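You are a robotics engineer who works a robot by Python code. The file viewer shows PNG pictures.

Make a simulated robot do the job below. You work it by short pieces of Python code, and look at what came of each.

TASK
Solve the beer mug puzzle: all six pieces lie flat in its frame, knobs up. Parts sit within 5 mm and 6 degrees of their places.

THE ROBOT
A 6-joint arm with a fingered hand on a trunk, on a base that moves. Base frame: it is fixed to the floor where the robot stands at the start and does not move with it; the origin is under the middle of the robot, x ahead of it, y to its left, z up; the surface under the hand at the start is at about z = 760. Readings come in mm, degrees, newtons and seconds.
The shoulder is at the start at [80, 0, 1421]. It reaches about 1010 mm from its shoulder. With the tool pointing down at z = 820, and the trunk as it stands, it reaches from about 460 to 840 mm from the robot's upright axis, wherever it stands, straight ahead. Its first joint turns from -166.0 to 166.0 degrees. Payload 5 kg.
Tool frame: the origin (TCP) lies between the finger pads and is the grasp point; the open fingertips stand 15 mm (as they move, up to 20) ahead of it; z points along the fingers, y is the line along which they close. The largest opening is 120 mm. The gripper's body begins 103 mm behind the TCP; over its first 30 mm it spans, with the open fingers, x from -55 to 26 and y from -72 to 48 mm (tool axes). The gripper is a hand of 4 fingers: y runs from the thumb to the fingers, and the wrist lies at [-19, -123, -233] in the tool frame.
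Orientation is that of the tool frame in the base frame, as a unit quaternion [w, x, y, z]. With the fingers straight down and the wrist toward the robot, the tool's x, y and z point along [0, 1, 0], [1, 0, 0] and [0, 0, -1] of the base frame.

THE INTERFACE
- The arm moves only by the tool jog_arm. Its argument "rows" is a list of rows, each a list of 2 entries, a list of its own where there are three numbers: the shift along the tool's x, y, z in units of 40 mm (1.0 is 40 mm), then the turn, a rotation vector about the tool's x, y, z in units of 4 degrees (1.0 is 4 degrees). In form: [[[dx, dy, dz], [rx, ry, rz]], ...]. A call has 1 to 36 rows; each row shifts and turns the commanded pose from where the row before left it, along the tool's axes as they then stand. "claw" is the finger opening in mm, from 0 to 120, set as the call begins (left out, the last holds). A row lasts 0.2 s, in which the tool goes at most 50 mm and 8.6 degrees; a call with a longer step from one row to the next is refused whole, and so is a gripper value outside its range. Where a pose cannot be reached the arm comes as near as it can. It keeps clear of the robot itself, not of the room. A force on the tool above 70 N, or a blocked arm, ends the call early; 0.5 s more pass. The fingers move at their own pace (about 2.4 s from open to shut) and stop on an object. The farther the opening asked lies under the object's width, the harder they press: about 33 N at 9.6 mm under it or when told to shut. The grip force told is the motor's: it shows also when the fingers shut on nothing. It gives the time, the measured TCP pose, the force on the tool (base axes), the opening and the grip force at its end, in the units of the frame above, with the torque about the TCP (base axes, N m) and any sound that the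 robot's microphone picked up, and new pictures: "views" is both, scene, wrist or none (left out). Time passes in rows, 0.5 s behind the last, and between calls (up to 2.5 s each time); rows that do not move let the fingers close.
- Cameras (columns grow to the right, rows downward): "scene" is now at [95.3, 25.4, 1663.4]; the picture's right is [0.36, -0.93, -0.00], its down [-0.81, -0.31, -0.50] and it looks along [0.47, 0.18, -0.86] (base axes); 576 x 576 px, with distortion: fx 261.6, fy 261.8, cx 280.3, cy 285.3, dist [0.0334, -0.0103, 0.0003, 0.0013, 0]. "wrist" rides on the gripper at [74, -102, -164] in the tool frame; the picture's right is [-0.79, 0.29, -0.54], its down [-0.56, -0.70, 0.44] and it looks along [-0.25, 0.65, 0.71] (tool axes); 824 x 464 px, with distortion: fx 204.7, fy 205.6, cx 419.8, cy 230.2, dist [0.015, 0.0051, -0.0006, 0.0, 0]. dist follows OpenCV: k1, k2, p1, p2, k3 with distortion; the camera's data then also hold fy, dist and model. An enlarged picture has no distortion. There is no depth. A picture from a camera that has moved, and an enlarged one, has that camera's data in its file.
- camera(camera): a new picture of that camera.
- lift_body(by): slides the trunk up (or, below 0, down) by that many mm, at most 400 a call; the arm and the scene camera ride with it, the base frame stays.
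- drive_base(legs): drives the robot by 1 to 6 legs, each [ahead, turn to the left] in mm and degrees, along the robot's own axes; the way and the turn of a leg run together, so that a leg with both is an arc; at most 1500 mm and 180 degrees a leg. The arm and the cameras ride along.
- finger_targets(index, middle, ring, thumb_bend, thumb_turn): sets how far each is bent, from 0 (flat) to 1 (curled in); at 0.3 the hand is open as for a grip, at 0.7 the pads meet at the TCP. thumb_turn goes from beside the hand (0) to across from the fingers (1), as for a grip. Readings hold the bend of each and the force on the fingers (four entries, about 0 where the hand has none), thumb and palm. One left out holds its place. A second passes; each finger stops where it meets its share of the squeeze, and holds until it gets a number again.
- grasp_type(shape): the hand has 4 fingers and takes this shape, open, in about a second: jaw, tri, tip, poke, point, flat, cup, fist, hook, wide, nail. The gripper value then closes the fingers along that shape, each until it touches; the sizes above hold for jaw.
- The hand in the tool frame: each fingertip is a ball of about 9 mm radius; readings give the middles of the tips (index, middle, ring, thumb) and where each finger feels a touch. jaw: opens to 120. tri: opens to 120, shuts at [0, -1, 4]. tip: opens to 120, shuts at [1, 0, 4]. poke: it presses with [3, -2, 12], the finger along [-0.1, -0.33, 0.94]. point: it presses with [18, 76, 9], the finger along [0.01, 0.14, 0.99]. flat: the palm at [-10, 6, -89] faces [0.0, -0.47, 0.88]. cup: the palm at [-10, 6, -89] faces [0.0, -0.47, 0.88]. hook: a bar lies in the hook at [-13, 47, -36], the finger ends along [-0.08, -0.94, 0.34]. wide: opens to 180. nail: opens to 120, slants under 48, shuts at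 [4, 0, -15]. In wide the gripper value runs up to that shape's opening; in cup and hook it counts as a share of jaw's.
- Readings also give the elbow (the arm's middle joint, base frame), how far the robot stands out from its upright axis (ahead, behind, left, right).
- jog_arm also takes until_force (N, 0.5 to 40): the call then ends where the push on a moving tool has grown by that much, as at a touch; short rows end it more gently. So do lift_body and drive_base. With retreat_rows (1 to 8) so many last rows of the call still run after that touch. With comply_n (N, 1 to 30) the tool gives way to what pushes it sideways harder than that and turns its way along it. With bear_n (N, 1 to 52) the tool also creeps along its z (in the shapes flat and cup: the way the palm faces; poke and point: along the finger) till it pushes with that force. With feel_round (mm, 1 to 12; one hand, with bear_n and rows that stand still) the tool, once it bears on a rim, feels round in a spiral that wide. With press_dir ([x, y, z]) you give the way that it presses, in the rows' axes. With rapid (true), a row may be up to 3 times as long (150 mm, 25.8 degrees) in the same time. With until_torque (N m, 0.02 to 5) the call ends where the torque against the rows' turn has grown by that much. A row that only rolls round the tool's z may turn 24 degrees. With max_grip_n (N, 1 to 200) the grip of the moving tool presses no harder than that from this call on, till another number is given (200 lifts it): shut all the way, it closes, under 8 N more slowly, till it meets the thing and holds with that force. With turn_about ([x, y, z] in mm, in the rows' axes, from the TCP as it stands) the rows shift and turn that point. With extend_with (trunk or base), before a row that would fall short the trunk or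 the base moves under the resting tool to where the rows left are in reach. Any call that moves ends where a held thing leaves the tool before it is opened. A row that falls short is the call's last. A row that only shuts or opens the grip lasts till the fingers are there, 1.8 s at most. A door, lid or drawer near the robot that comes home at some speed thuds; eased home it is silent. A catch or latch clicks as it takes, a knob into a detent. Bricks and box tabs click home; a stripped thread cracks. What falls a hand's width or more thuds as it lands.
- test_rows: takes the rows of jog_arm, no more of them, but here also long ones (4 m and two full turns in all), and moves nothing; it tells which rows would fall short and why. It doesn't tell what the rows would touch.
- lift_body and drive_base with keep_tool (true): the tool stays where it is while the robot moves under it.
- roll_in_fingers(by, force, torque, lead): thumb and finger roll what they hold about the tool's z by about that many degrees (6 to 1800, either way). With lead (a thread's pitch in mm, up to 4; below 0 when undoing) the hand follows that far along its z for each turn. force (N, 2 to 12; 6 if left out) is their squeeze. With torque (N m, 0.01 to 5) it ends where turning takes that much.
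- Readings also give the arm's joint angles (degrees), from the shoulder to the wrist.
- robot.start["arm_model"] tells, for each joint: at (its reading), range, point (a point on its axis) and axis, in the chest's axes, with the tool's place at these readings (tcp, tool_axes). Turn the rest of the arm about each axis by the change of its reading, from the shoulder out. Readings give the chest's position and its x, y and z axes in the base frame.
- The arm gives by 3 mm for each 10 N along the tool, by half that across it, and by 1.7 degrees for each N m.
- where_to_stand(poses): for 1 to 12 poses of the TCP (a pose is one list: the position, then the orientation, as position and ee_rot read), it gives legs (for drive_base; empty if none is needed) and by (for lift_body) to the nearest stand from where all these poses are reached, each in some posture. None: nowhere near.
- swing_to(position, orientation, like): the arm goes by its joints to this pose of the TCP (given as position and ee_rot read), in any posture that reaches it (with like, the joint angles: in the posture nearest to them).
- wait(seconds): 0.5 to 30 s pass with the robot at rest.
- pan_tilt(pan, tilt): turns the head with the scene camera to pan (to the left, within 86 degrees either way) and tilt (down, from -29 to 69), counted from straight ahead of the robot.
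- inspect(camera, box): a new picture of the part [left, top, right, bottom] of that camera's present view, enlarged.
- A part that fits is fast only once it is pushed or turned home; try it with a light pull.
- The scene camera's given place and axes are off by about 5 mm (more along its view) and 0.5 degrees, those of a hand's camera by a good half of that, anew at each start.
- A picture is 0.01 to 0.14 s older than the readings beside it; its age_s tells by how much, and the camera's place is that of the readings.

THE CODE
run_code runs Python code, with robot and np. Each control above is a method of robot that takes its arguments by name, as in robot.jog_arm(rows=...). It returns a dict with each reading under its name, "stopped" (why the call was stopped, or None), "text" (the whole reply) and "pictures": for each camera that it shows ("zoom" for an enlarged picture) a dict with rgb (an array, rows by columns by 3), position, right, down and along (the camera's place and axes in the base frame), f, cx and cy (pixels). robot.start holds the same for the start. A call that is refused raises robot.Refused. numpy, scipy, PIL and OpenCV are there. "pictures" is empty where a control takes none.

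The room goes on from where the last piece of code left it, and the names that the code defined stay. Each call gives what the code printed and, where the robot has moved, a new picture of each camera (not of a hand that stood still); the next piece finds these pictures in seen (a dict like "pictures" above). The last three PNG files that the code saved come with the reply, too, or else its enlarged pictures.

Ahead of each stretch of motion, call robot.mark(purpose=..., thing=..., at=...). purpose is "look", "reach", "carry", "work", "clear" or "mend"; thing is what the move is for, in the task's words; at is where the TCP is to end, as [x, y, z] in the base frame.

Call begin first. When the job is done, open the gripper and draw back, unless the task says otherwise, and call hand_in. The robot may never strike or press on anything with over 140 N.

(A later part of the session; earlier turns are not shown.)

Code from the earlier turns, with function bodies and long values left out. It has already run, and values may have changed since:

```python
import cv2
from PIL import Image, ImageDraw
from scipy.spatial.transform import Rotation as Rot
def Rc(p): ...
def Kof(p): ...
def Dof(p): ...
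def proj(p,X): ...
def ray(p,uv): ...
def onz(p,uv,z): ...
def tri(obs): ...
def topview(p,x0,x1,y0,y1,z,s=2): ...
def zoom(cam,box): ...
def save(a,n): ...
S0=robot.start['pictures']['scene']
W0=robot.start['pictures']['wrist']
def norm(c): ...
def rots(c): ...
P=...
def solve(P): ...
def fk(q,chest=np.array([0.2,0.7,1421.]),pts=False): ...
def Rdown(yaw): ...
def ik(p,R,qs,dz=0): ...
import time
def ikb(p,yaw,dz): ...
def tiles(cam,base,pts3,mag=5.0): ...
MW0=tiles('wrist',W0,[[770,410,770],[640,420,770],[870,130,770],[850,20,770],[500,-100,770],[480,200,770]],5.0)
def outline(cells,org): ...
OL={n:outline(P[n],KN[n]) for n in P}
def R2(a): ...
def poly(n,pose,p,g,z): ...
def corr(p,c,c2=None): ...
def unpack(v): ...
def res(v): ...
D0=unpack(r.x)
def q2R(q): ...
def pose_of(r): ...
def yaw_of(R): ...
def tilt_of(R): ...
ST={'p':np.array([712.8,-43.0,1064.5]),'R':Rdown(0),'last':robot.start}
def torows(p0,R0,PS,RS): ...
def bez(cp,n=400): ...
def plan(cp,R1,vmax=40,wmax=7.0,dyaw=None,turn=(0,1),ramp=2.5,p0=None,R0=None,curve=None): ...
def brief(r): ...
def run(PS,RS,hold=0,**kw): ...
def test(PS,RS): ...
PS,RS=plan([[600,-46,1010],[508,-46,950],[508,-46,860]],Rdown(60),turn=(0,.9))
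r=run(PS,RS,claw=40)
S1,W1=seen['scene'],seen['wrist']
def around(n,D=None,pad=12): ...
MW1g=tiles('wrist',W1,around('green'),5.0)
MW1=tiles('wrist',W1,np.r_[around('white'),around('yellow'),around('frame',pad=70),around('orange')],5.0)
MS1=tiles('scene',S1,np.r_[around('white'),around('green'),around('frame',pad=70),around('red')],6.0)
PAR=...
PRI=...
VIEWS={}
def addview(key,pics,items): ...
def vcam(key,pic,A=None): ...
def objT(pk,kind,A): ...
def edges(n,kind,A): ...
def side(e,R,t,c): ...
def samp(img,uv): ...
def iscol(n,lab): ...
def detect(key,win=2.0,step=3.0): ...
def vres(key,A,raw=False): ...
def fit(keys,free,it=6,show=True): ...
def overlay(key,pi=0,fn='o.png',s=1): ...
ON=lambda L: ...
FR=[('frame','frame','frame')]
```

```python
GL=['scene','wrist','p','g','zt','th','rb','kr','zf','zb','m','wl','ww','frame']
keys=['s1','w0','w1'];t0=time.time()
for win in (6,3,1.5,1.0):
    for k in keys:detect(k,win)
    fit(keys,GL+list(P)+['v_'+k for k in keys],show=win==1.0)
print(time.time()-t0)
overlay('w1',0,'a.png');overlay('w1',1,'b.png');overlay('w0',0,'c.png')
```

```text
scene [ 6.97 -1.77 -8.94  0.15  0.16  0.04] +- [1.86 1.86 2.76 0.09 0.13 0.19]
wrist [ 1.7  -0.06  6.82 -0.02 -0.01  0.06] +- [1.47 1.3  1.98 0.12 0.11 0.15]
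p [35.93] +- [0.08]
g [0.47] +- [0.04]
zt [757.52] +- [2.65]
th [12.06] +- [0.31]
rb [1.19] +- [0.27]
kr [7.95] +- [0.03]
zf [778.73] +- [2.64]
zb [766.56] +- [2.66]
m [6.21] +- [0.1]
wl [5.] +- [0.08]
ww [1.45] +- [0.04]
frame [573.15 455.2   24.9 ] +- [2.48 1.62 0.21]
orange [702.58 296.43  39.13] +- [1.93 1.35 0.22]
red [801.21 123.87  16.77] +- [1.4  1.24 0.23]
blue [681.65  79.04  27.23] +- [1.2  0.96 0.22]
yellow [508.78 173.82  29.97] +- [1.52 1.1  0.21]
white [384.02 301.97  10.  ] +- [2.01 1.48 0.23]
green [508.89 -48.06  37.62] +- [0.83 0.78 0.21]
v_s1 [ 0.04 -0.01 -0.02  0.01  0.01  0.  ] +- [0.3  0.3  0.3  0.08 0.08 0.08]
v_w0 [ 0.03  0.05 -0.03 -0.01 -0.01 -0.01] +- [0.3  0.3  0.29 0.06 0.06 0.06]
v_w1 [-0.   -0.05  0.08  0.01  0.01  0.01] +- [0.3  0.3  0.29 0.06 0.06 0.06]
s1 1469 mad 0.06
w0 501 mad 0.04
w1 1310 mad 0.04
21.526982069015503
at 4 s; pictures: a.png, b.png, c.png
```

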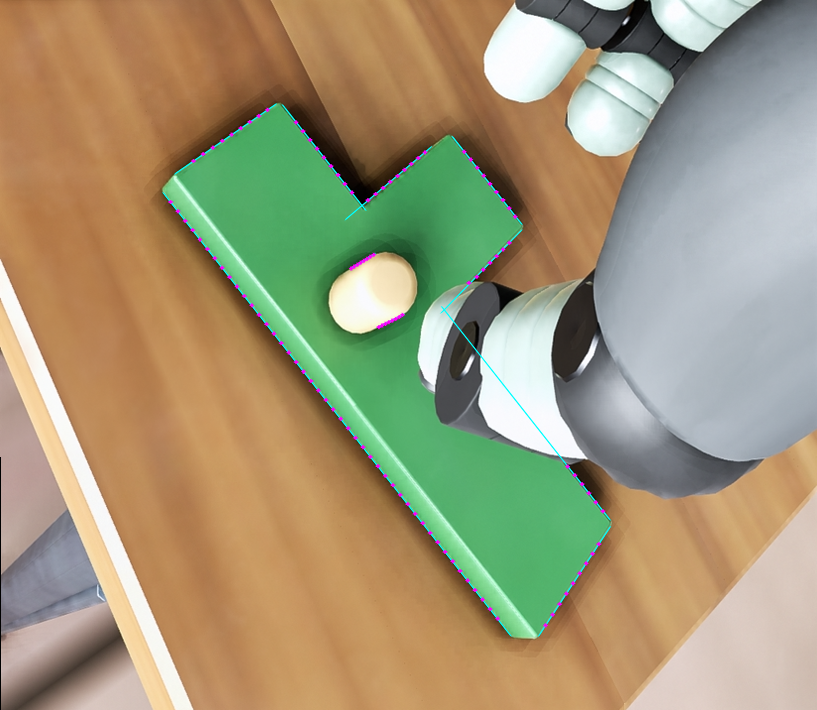

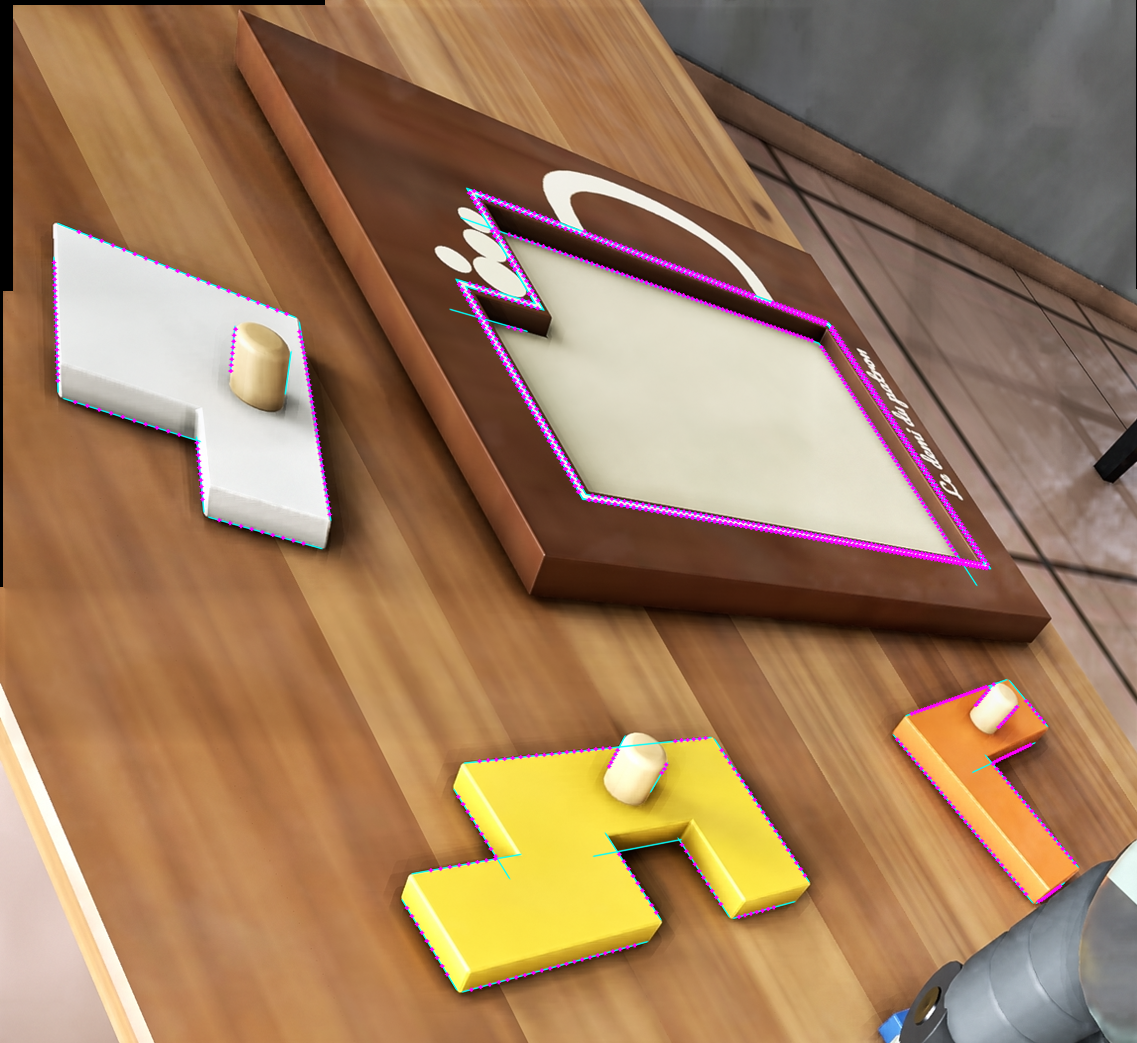

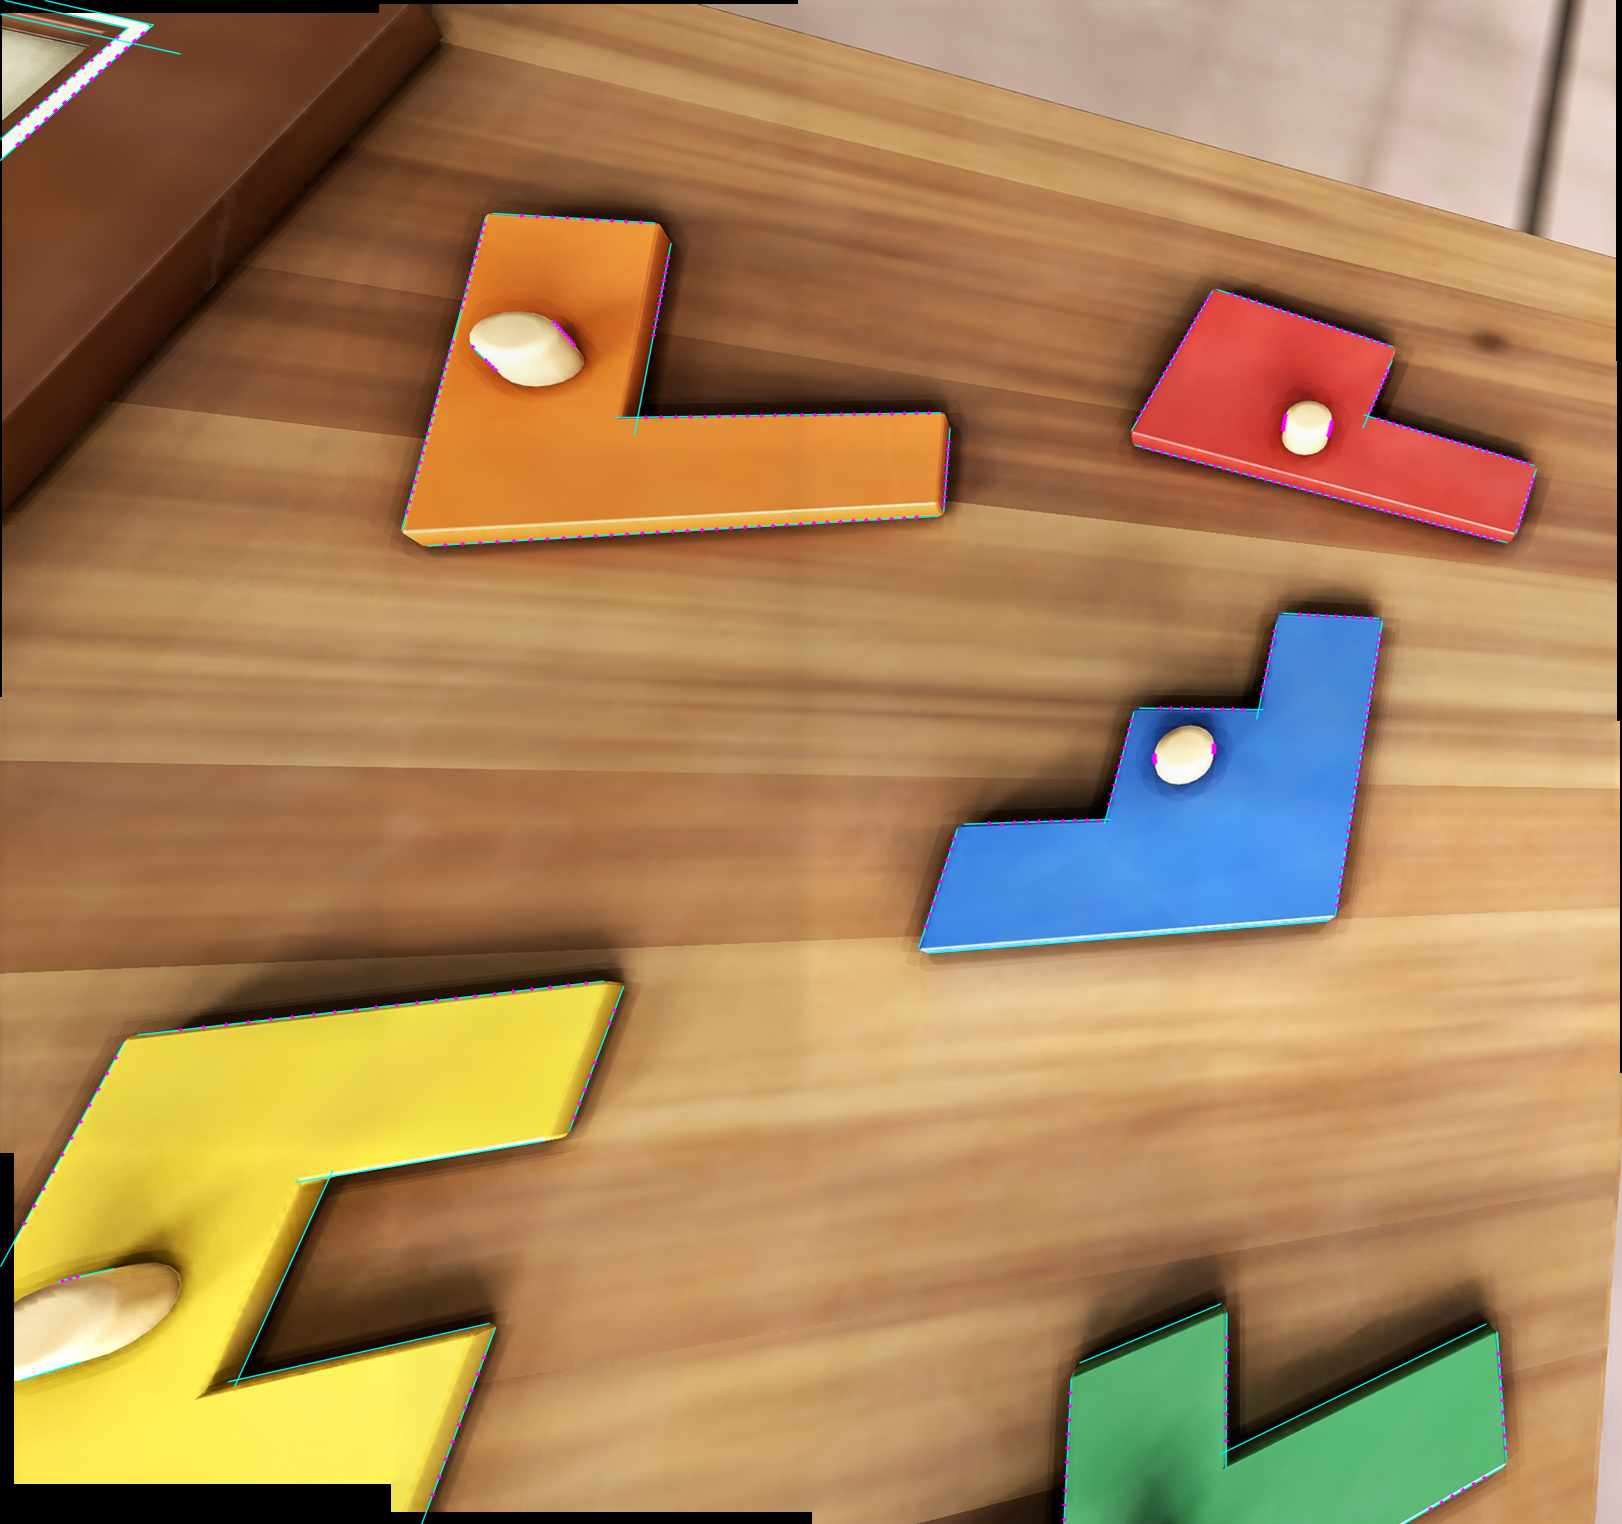

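```python
PAR['m'][:]=1.2;PAR['zb'][:]=PAR['zf']-9
PRI['p']=(np.array([36.]),np.array([.05]))
for win in (1.5,1.0,1.0):
    for k in keys:detect(k,win)
    fit(keys,GL+list(P)+['v_'+k for k in keys],show=False)
fit(keys,GL+list(P)+['v_'+k for k in keys])
for k in keys:
    print(k,[(o['id'],len(r),round(float(np.median(r)),2)) for o,r in zip(VIEWS[k]['obs'],vres(k,PAR,True)) if o['kind']=='frame'])
overlay('w1',1,'b.png',2);im=Image.open('b.png').crop((800,340,2040,1200));im.save('b.png')
def circ(pic,key,pk,kind,hs,fn,box,s=4):
    cp=vcam(key,pic);R,t=objT(pk,kind,PAR);an=np.linspace(0,2*np.pi,60)
    im=cv2.resize(pic['rgb'],None,fx=s,fy=s,interpolation=cv2.INTER_CUBIC)
    for h,rr in hs:
        u=proj(cp,np.c_[rr*np.cos(an),rr*np.sin(an),an*0+PAR['th'][0]+h]@R.T+t)
        cv2.polylines(im,[np.round(((u+.5)*s-.5)*16).astype(np.int32)],True,(0,0,255),1,cv2.LINE_AA,4)
    Image.fromarray(im).crop([b*s for b in box]).save(fn)
circ(MW1,'w1','white','table',[(0,8),(18,8),(20,6)],'a.png',(200,300,320,430),6)
circ(MW1g,'w1','green','table',[(0,8),(18,8),(20,6)],'c.png',(310,230,440,350),6)
```

```text
scene [ 5.59 -1.71 -9.64  0.14  0.2  -0.02] +- [1.72 1.85 2.52 0.09 0.13 0.19]
wrist [ 1.54 -0.2   6.91 -0.   -0.04  0.05] +- [1.42 1.29 1.98 0.12 0.11 0.15]
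p [35.98] +- [0.04]
g [0.47] +- [0.04]
zt [756.93] +- [2.54]
th [12.02] +- [0.3]
rb [1.15] +- [0.27]
kr [7.96] +- [0.03]
zf [778.27] +- [2.55]
zb [768.89] +- [2.55]
m [0.41] +- [0.1]
wl [4.87] +- [0.08]
ww [1.46] +- [0.04]
frame [572.7  455.9   24.91] +- [2.48 1.09 0.21]
orange [702.66 297.32  39.17] +- [1.92 0.99 0.21]
red [801.53 124.56  16.8 ] +- [1.37 1.06 0.23]
blue [681.83  79.59  27.27] +- [1.19 0.79 0.22]
yellow [508.65 174.41  30.01] +- [1.51 0.86 0.21]
white [383.62 302.63  10.04] +- [1.97 1.18 0.23]
green [508.93 -47.77  37.65] +- [0.81 0.72 0.21]
v_s1 [ 0.03 -0.01 -0.02  0.01  0.01 -0.  ] +- [0.3  0.3  0.3  0.08 0.08 0.08]
v_w0 [ 0.08  0.   -0.08 -0.01 -0.02  0.01] +- [0.29 0.29 0.28 0.06 0.06 0.06]
v_w1 [-0.06 -0.01  0.13  0.01  0.01 -0.  ] +- [0.29 0.29 0.27 0.06 0.06 0.06]
s1 1575 mad 0.08
w0 497 mad 0.03
w1 1205 mad 0.06
s1 [(('wo', 0), 65, 0.14), (('wo', 1), 11, 0.1), (('wo', 2), 7, 0.08), (('wo', 3), 39, 0.02), (('wo', 4), 87, -0.06), (('wo', 5), 63, 0.17), (('wi', 0), 73, -0.07), (('wi', 1), 22, -0.11), (('wi', 2), 10, -0.17), (('wi', 3), 37, -0.0), (('wi', 4), 85, 0.08), (('wi', 5), 61, -0.06), (('ft', 1), 11, 0.05), (('ft', 3), 25, 0.37), (('ft', 4), 69, -0.06), (('fb', 0), 68, 0.45), (('fb', 2), 7, 0.52), (('fb', 5), 59, -0.22)]
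w0 [(('wo', 4), 15, -0.11), (('wi', 4), 12, 0.04), (('ft', 4), 8, -0.24), (('fb', 5), 3, 0.1)]
w1 [(('wo', 0), 67, 0.04), (('wo', 1), 12, 0.02), (('wo', 2), 7, 0.01), (('wo', 3), 39, -0.04), (('wo', 4), 87, 0.11), (('wo', 5), 63, 0.26), (('wi', 0), 73, 0.11), (('wi', 1), 22, 0.0), (('wi', 2), 10, 0.02), (('wi', 3), 37, 0.04), (('wi', 4), 85, -0.11), (('wi', 5), 61, 0.03), (('ft', 3), 29, -0.24), (('fb', 0), 66, -0.09), (('fb', 2), 7, -0.06), (('fb', 5), 57, 0.03)]
at 4 s; pictures: b.png, a.png, c.png
```

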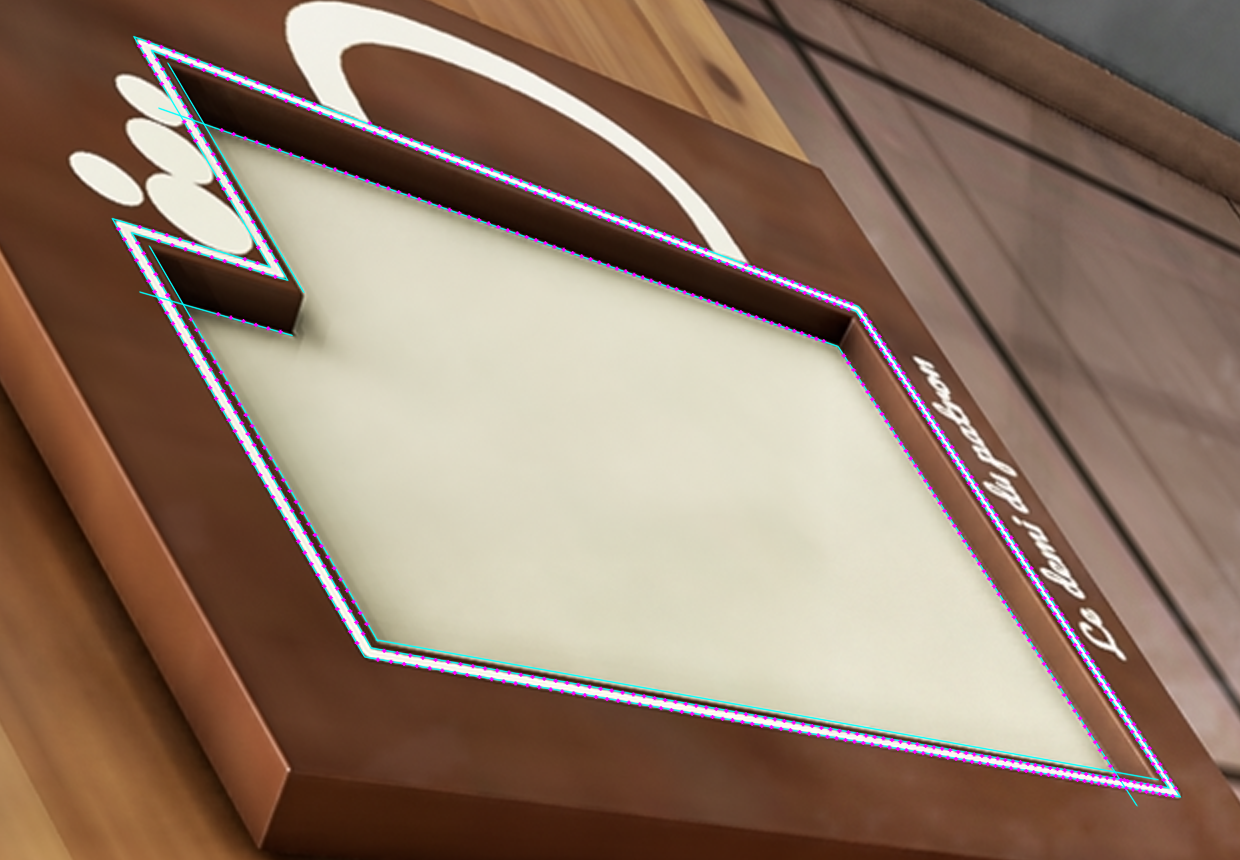

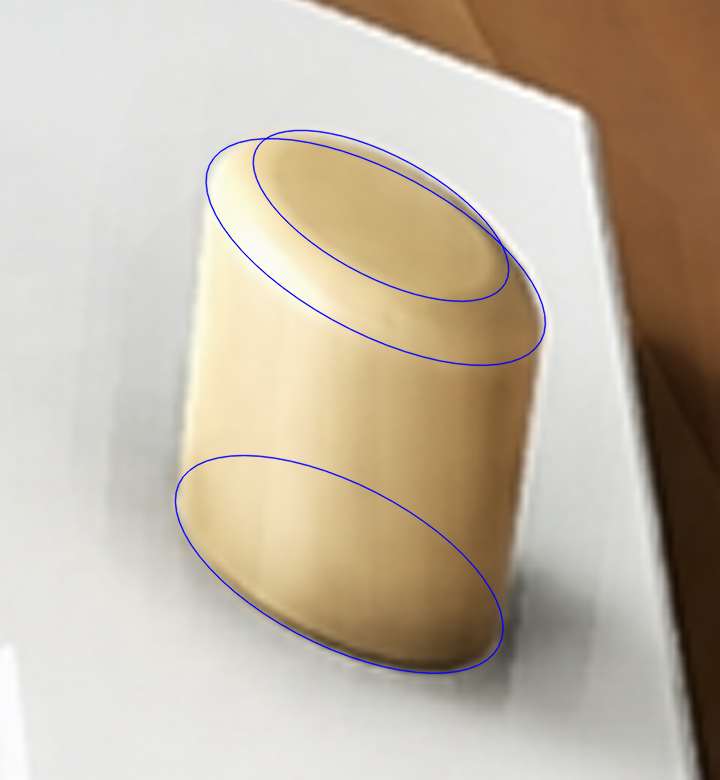

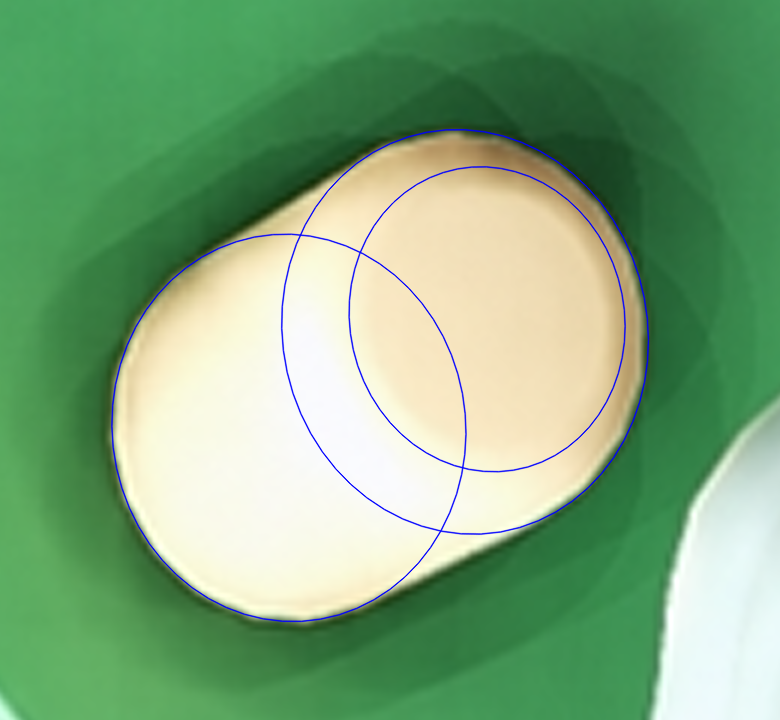

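```python
PAR['kh'][:]=20
def balls(key,pic,r,fn,s=3,box=None,dz=0,rad=9):
    p,R=pose_of(r);cp=vcam(key,pic);im=cv2.resize(pic['rgb'],None,fx=s,fy=s,interpolation=cv2.INTER_CUBIC)
    U=[]
    for tp in np.array(r['fingertips'])[[0,1,3]]:
        X=p+R@tp+[0,0,dz];d=X-cp['position'];d/=np.linalg.norm(d);e1=np.cross(d,[0,0,1]);e1/=np.linalg.norm(e1);e2=np.cross(d,e1);an=np.linspace(0,2*np.pi,60)[:,None]
        u=proj(cp,X+rad*(np.cos(an)*e1+np.sin(an)*e2));U.append(u)
        cv2.polylines(im,[np.round(((u+.5)*s-.5)*16).astype(np.int32)],True,(255,0,0),1,cv2.LINE_AA,4)
    U=np.concatenate(U);box=box or [*(U.min(0)-25),*(U.max(0)+25)]
    Image.fromarray(im).crop([int(b*s) for b in box]).save(fn)
r1=ST['last']
balls('w1',MW1g,r1,'a.png',2);balls('s1',MS1,r1,'b.png',5)
```

```text
at 4 s; pictures: a.png, b.png
```

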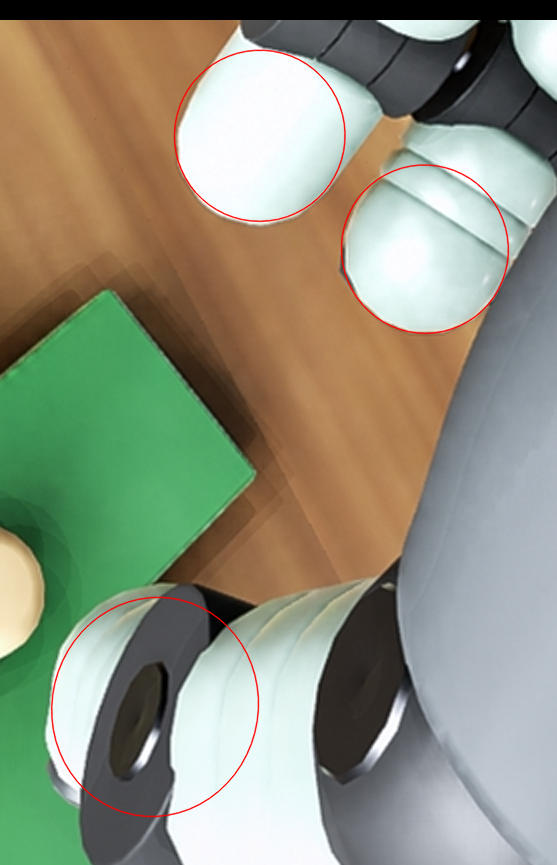

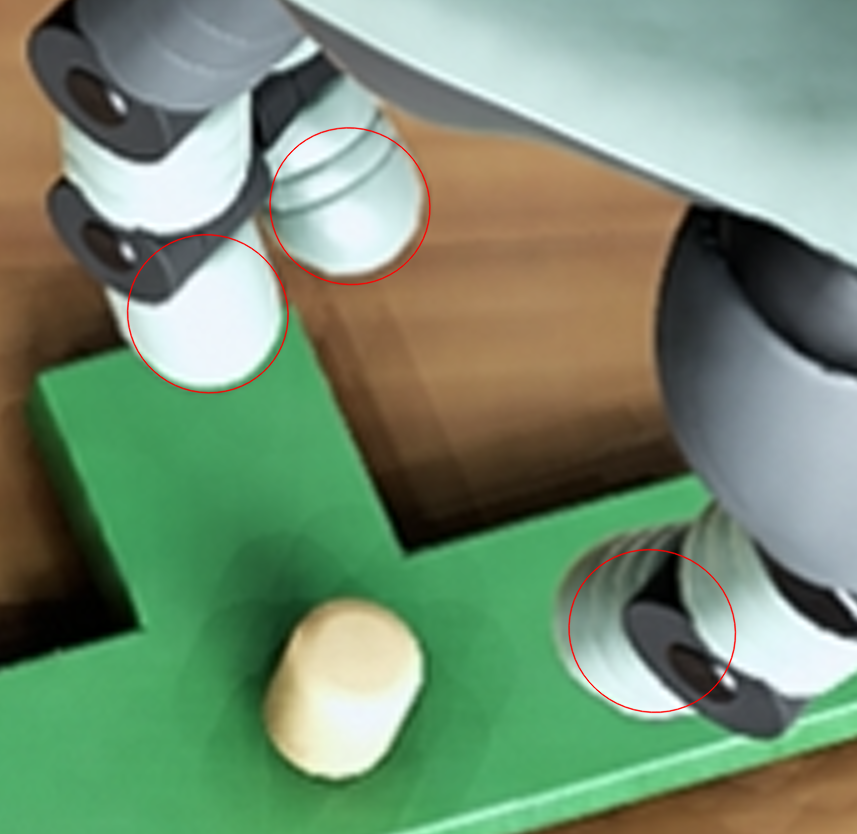

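```python
def err(): return ST['p']-pose_of(ST['last'])[0]
def gpose(pk,yaw,z0=None):
    v=PAR[pk];R=Rdown(yaw);z0=PAR['zt'][0] if z0 is None else z0
    return np.array([v[0],v[1],z0+12+17.8])-1.5*R[:,1],R
g,Rg=gpose('green',60);print(g,err())
robot.mark(purpose='reach',thing='green piece',at=list(map(float,g)))
gc=g+err()
PS,RS=plan([gc+[0,0,35],gc],Rg,vmax=22,ramp=2)
r=run(PS,RS)
```

```text
[508.18 -49.07 786.73] [0.5 0.6 0.5]
stop None t 5.4 p [510.2 -46.8 787.7] yaw 59.98 tilt [0.2 0.3] | cmd [508.68 -48.47 787.23] 60.00
  F [-0.5, 0.7, 1.0] T [0.02, 0.0, 0.0] gap 38.7 grip 0.1 ff [0.0, 0.1, 0.1, 0.0, 0.0, 0.1]
  tips [[11.0, 29.2, 5.6], [-11.2, 28.6, 5.1], [-33.1, -8.6, -64.8], [0.4, -30.0, 4.0]] q [23.1, 5.5, 0.0, 91.2, 36.7, -91.4, -80.3] chest [0.0, 0.6, 1421.0] base [1.7, -0.3, -0.2]
at 5 s; pictures: scene, wrist
```

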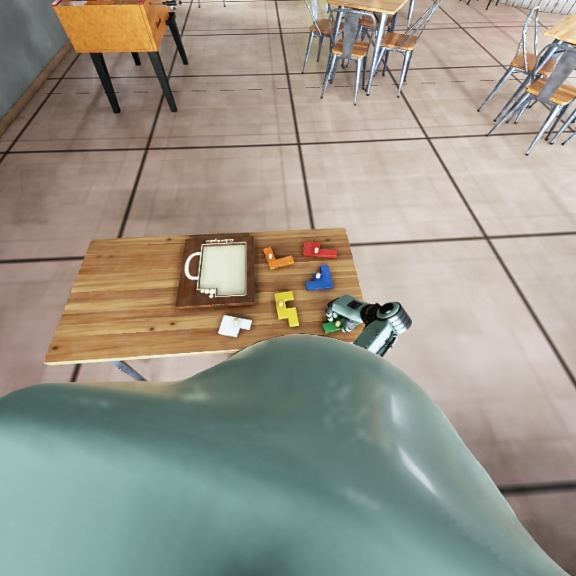

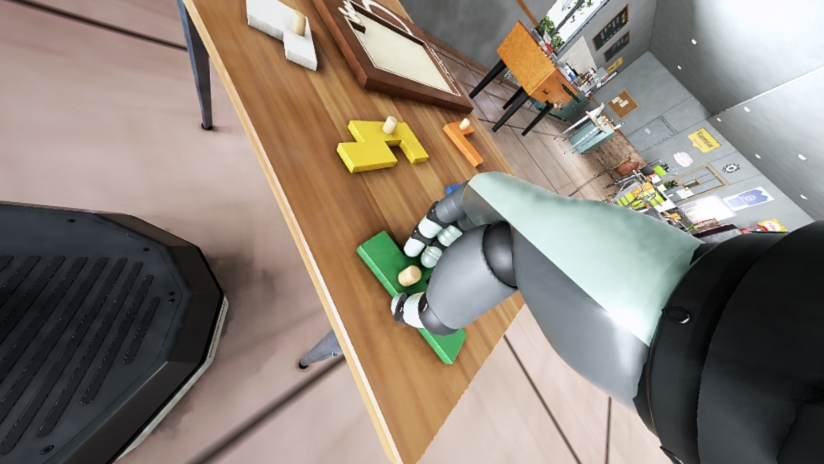

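```python
def toolpose(pic):
    """TCP pose as read when this wrist picture was made"""
    U,_,Vt=np.linalg.svd(Rc(pic));R=(U@Vt).T@CAMR.T
    return pic['position']-R@CAMP,R
p_,R_=pose_of(r1);U,_,Vt=np.linalg.svd(Rc(W0));CAMR=Rdown(0).T@(U@Vt).T;CAMP=Rdown(0).T@(W0['position']-np.array(robot.start['position']))
print(CAMP,toolpose(W1)[0],yaw_of(toolpose(W1)[1]),tilt_of(toolpose(W1)[1]))
def box3(n,pk,kind,pad=12):
    R,t=objT(pk,kind,PAR);L,I=OL[n];Q=L*36-I*pad
    z=(PAR['zb'][0],PAR['zf'][0]) if kind=='frame' else (0,30)
    return np.r_[np.c_[Q,np.full(len(Q),z[0])],np.c_[Q,np.full(len(Q),z[1])]]@R.T+t
W2=seen['wrist']
MW2g=tiles('wrist',W2,box3('green','green','table'),5.0)
MW2=tiles('wrist',W2,np.r_[box3('yellow','yellow','table'),box3('frame','frame','frame'),box3('white','white','table')],5.0)
for w in (W2,MW2g,MW2):
    a,b=toolpose(w);print(a,yaw_of(b),tilt_of(b))
addview('w2',[MW2g,MW2],ON(['orange','yellow','green','white'])+FR)
PRI['v_w2']=(np.zeros(6),np.array([3,3,3,1,1,1.]))
for win in(4,2,1):
    detect('w2',win);fit(['w2'],['v_w2'],show=win==1)
balls('w2',MW2g,ST['last'],'a.png',2,box=[0,0,*MW2g['rgb'].shape[1::-1]])
```

```text
[  73.2 -100.8 -163.9] [507.8  -48.21 860.82] 59.9820242017386 [0.15 0.21 0.  ]
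[508.81 -51.14 788.05] 59.84321479211423 [0.13 0.18 0.  ]
[508.81 -51.14 788.05] 59.84321479211423 [0.13 0.18 0.  ]
[508.81 -51.14 788.05] 59.84321479211423 [0.13 0.18 0.  ]
v_w2 [ 1.01  0.02  0.71  0.07 -0.01 -0.02] +- [0.09 0.07 0.1  0.01 0.02 0.01]
w2 991 mad 0.08
at 5 s; pictures: a.png
```

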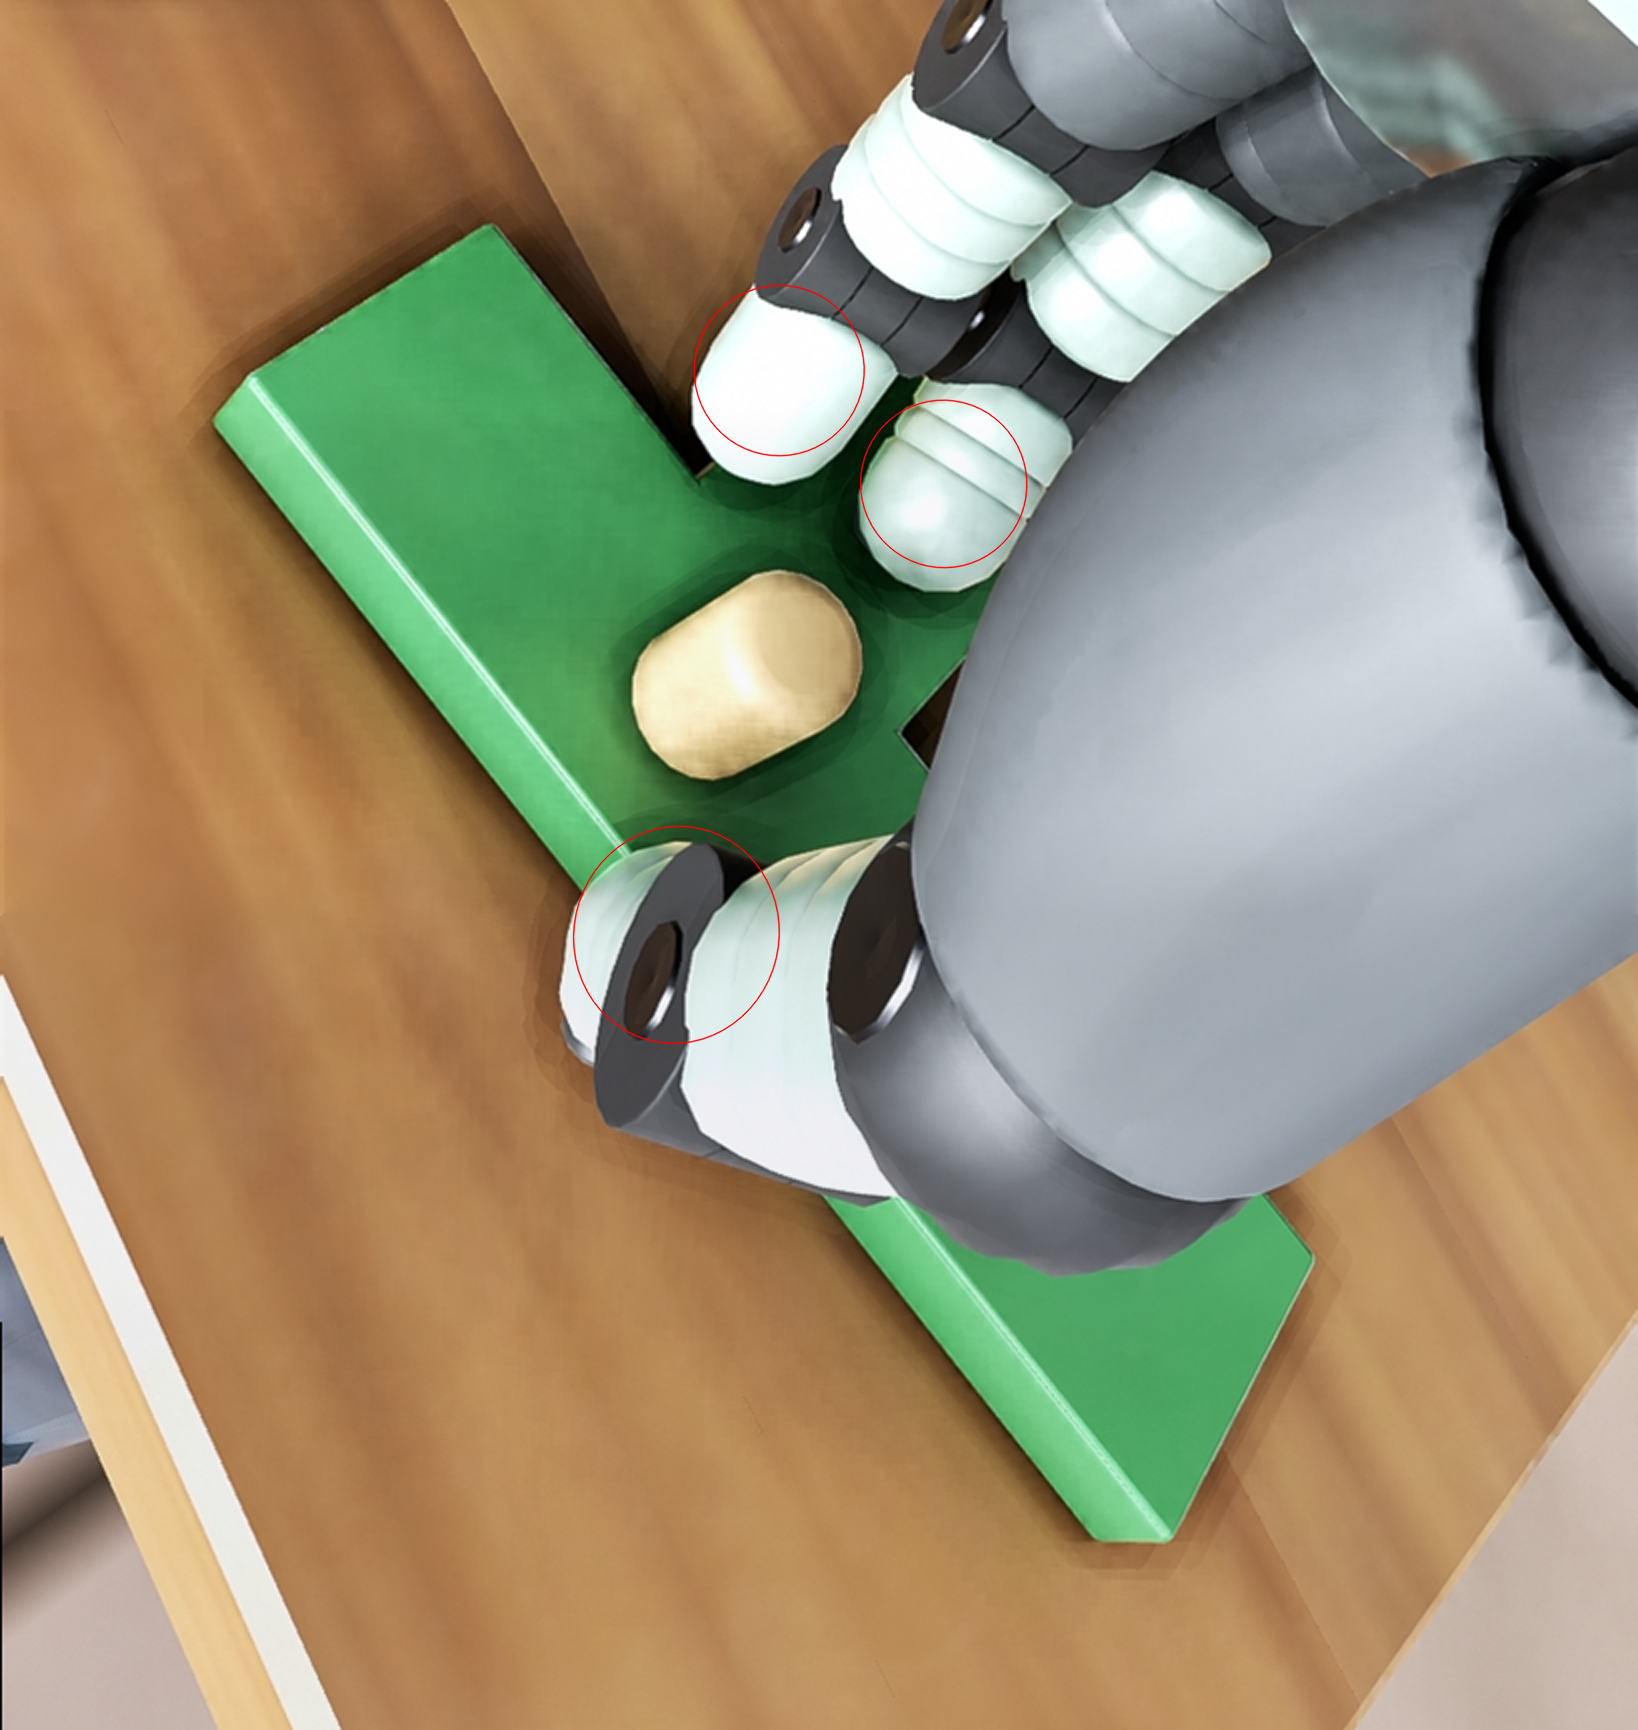

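```python
r2=ST['last']
c1=vcam('w1',MW1g);p_,R_=pose_of(r1)
HE_R=R_.T@Rc(c1).T;HE_P=R_.T@(c1['position']-p_);print('HE',HE_P)
def vistool(key):
    c=vcam(key,VIEWS[key]['pics'][0]);R=Rc(c).T@HE_R.T;return c['position']-R@HE_P,R
CAMP=np.array([74,-102,-164.])
LOG={'w0':(np.array([712.8,-43,1064.5]),Rdown(0),robot.start),'w1':(np.array([508,-46,860.]),Rdown(60),r1),'w2':(ST['p'].copy(),ST['R'].copy(),r2)}
for k,(pc,Rcm,r) in LOG.items():
    print(k)
    for nm,(a,b) in (('cmd',(pc,Rcm)),('read',pose_of(r)),('cam',toolpose(VIEWS[k]['pics'][0])),('vis',vistool(k)),('fk',fk(np.array(r['joint angles'])))):
        print('  ',nm,a,'%.2f'%yaw_of(b),tilt_of(b)[:2])
a,b=vistool('w2');print('knob in tool',b.T@(np.r_[PAR['green'][:2],PAR['zt'][0]+12]-a))
```

```text
HE [  69.52  -97.19 -160.8 ]
w0
   cmd [ 712.8  -43.  1064.5] 0.00 [0. 0.]
   read [ 712.8  -43.  1064.5] 0.00 [0. 0.]
   cam [ 714.   -43.8 1064.4] 0.00 [ 0. -0.]
   vis [ 713.86  -41.92 1063.33] 0.00 [0.1  0.14]
   fk [ 713.2   -41.44 1064.23] -0.01 [0.04 0.  ]
w1
   cmd [508. -46. 860.] 60.00 [0. 0.]
   read [507.5 -46.6 859.5] 59.98 [0.09 0.33]
   cam [509.1  -47.57 860.71] 59.98 [0.15 0.21]
   vis [507.5 -46.6 859.5] 59.98 [0.09 0.33]
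   fk [507.94 -44.82 860.61] 59.93 [0.12 0.17]
w2
   cmd [508.68 -48.47 787.23] 60.00 [0. 0.]
   read [510.2 -46.8 787.7] 59.98 [0.2 0.3]
   cam [510.1  -50.51 787.95] 59.84 [0.13 0.18]
   vis [509.64 -49.23 786.92] 59.90 [0.11 0.31]
   fk [509.85 -47.42 787.85] 59.96 [0.09 0.22]
knob in tool [ 1.25  0.92 17.99]
at 5 s; pictures: none, as the robot has not moved
```

```python
r=run([],[],hold=1,claw=0,max_grip_n=12);print(r['text'])
```

```text
stop None t 7.1 p [510.1 -46.7 787.5] yaw 59.98 tilt [0.06 0.22] | cmd [508.68 -48.47 787.23] 60.00
  F [0.0, -0.8, 0.0] T [0.0, -0.01, 0.03] gap 11.4 grip 5.4 ff [0.2, 0.1, 0.1, 0.0, 0.3, 0.0]
  tips [[10.7, 19.4, 3.2], [-12.0, 8.2, 4.9], [-33.1, -8.9, -66.2], [-0.1, -12.6, 3.2]] q [23.1, 5.4, 0.0, 91.3, 36.7, -91.3, -80.3] chest [0.2, 0.6, 1421.0] base [1.7, -0.3, -0.2]
time_s: 7.1
position: [510.1, -46.7, 787.5]
ee_rot: [-0.002, 0.259, 0.966, 0.0]
wrist_force: [0.0, -0.8, 0.0]
mean force: [0.19, -0.01, 0.43]
wrist_torque: [0.0, -0.01, 0.03]
finger_gap: 11.4
gripper_force: 5.4
shape: tri
bend: [0.64, 0.7, 0.95, 0.66, 1.0]
finger forces: [0.2, 0.1, 0.1, 0.0, 0.3, 0.0]
fingertips: [[10.7, 19.4, 3.2], [-12.0, 8.2, 4.9], [-33.1, -8.9, -66.2], [-0.1, -12.6, 3.2]]
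touch: [-, -, -, [3.1, -4.2, 2.8]]
joint angles: [23.1, 5.4, 0.0, 91.3, 36.7, -91.3, -80.3]
elbow: [151.7, -31.6, 1022.0]
joints allow a turn about the tool's z of: [180.0, -50.0]
trunk travel left (down, up): [-700.0, 140.0]
robot x, y, heading: [1.7, -0.3, -0.2]
stands out: [579.0, 296.0, 338.0, 338.0]
chest position: [0.2, 0.6, 1421.0]
chest axes: [[1.0, 0.0, 0.0], [0.0, 1.0, 0.0], [0.0, 0.0, 1.0]]
head pan, tilt: [21.3, 59.8]
at 7 s; pictures: scene, wrist
```

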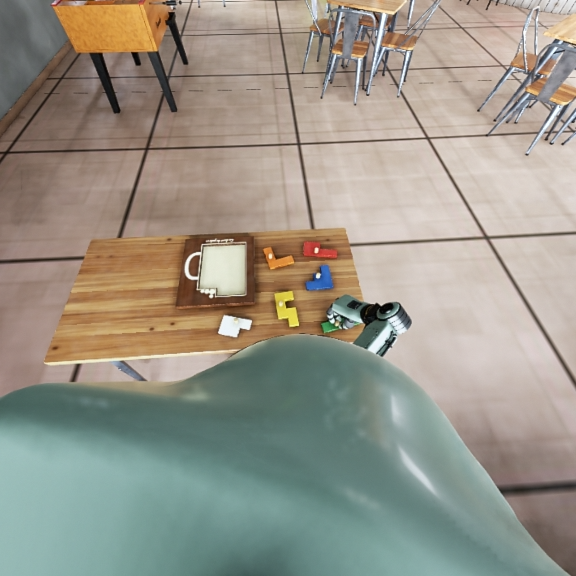

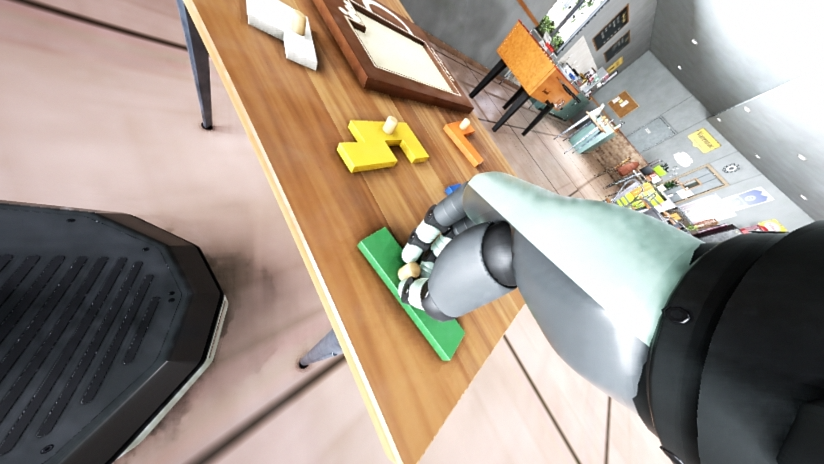

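```python
r3=ST['last'];W3=seen['wrist']
MW3g=tiles('wrist',W3,box3('green','green','table'),5.0)
z=zoom('wrist',[350,235,487,312]);save(z['rgb'],'a.png')
save(MW3g['rgb'],'b.png')
z=zoom('scene',[300,280,396,376]);save(cv2.resize(z['rgb'][60:400,60:500],None,fx=2,fy=2,interpolation=cv2.INTER_CUBIC),'c.png')
PAR['green3']=np.r_[PAR['green'],PAR['zt'][0],0,0]
addview('w3',[MW3g],[('green','green3','free')])
PAR['v_w3']=PAR['v_w2'].copy();print(MW3g['position']-MW2g['position'])
for win in(5,3,1.5,1):
    detect('w3',win);fit(['w3'],['green3'],show=win==1)
a,b=vistool('w3');print('knob in tool',b.T@(np.r_[PAR['green3'][:2],PAR['green3'][3]+12]-a))
```

```text
[-0.2  0.2 -0.1]
green3 [508.83 -43.74  36.16 757.     0.13  -0.16] +- [0.16 0.1  0.13 0.24 0.32 0.5 ]
w3 84 mad 0.01
knob in tool [ 3.25  4.45 17.8 ]
at 7 s; pictures: a.png, b.png, c.png
```

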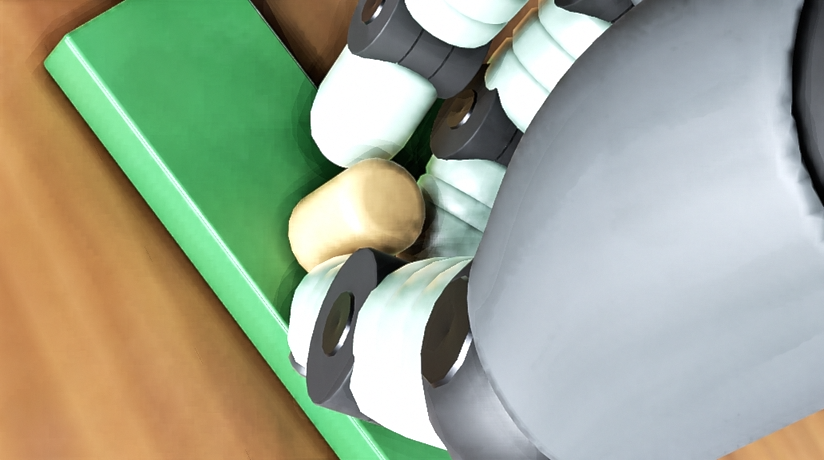

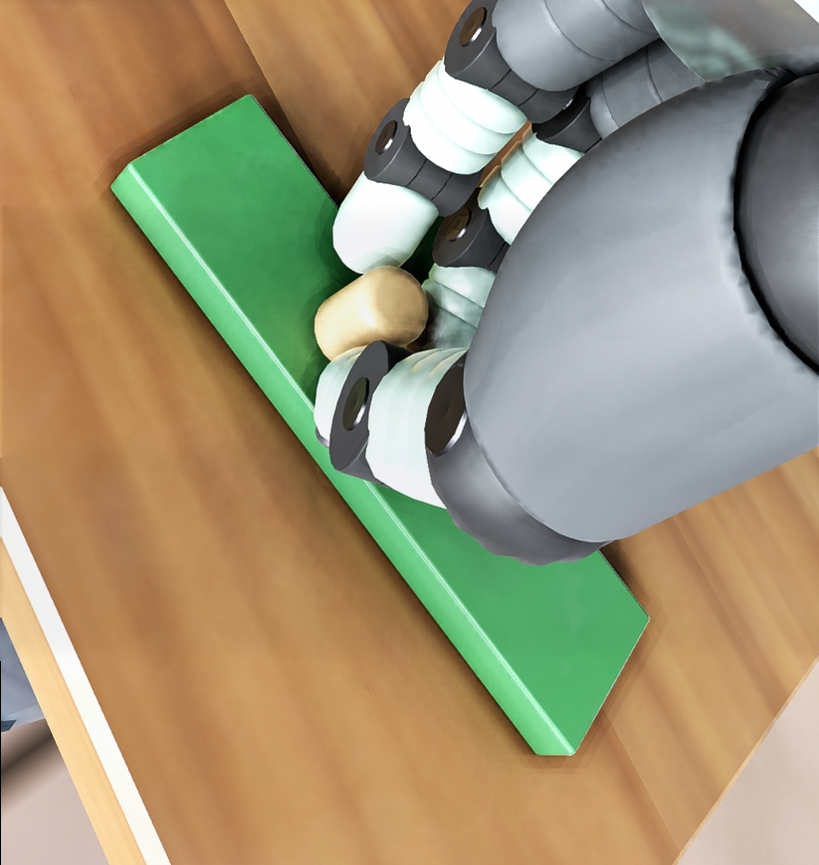

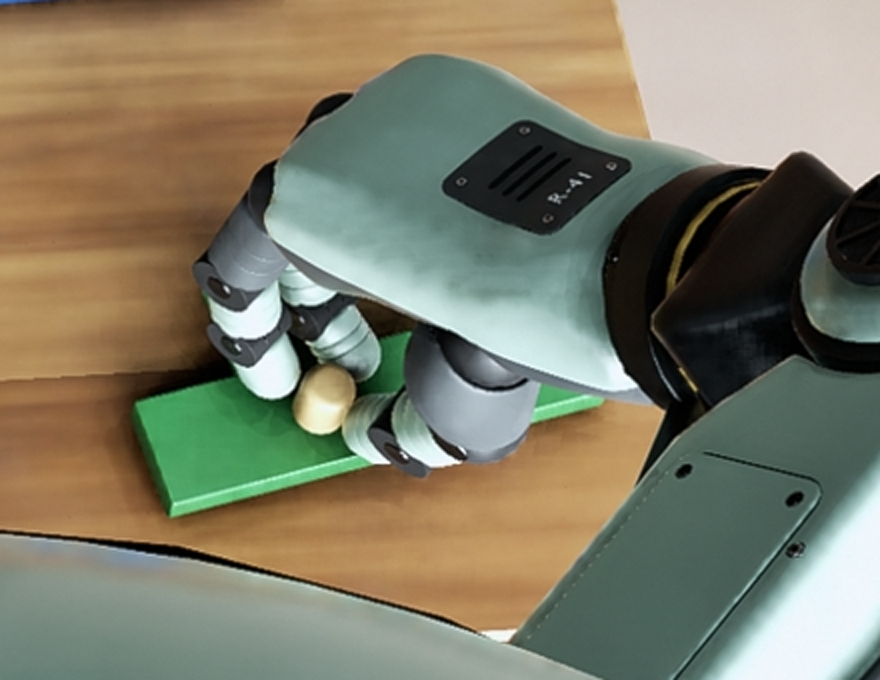

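```python
r=robot.wait(seconds=0.5);ST['last']=r;brief(r);print(r.get('touch'),r['bend'])
```

```text
stop None t 7.6 p [510.1 -46.7 787.4] yaw 59.98 tilt [0.06 0.22] | cmd [508.68 -48.47 787.23] 60.00
  F [0.0, -0.1, 0.3] T [0.0, 0.0, 0.01] gap 10.8 grip 6.7 ff [2.1, 0.3, 0.1, 0.0, 2.2, 0.0]
  tips [[10.7, 19.4, 3.2], [-12.0, 6.0, 2.9], [-32.2, -7.6, -71.4], [-0.1, -10.4, 1.5]] q [23.1, 5.4, 0.0, 91.3, 36.7, -91.3, -80.3] chest [0.2, 0.7, 1421.0] base [1.7, -0.3, -0.2]
[[8.4, 11.7, 4.0], [-2.9, 5.7, 3.4], None, [3.2, -3.0, 3.0]] [0.64, 0.71, 0.99, 0.67, 1.0]
at 8 s; pictures: scene, wrist
```

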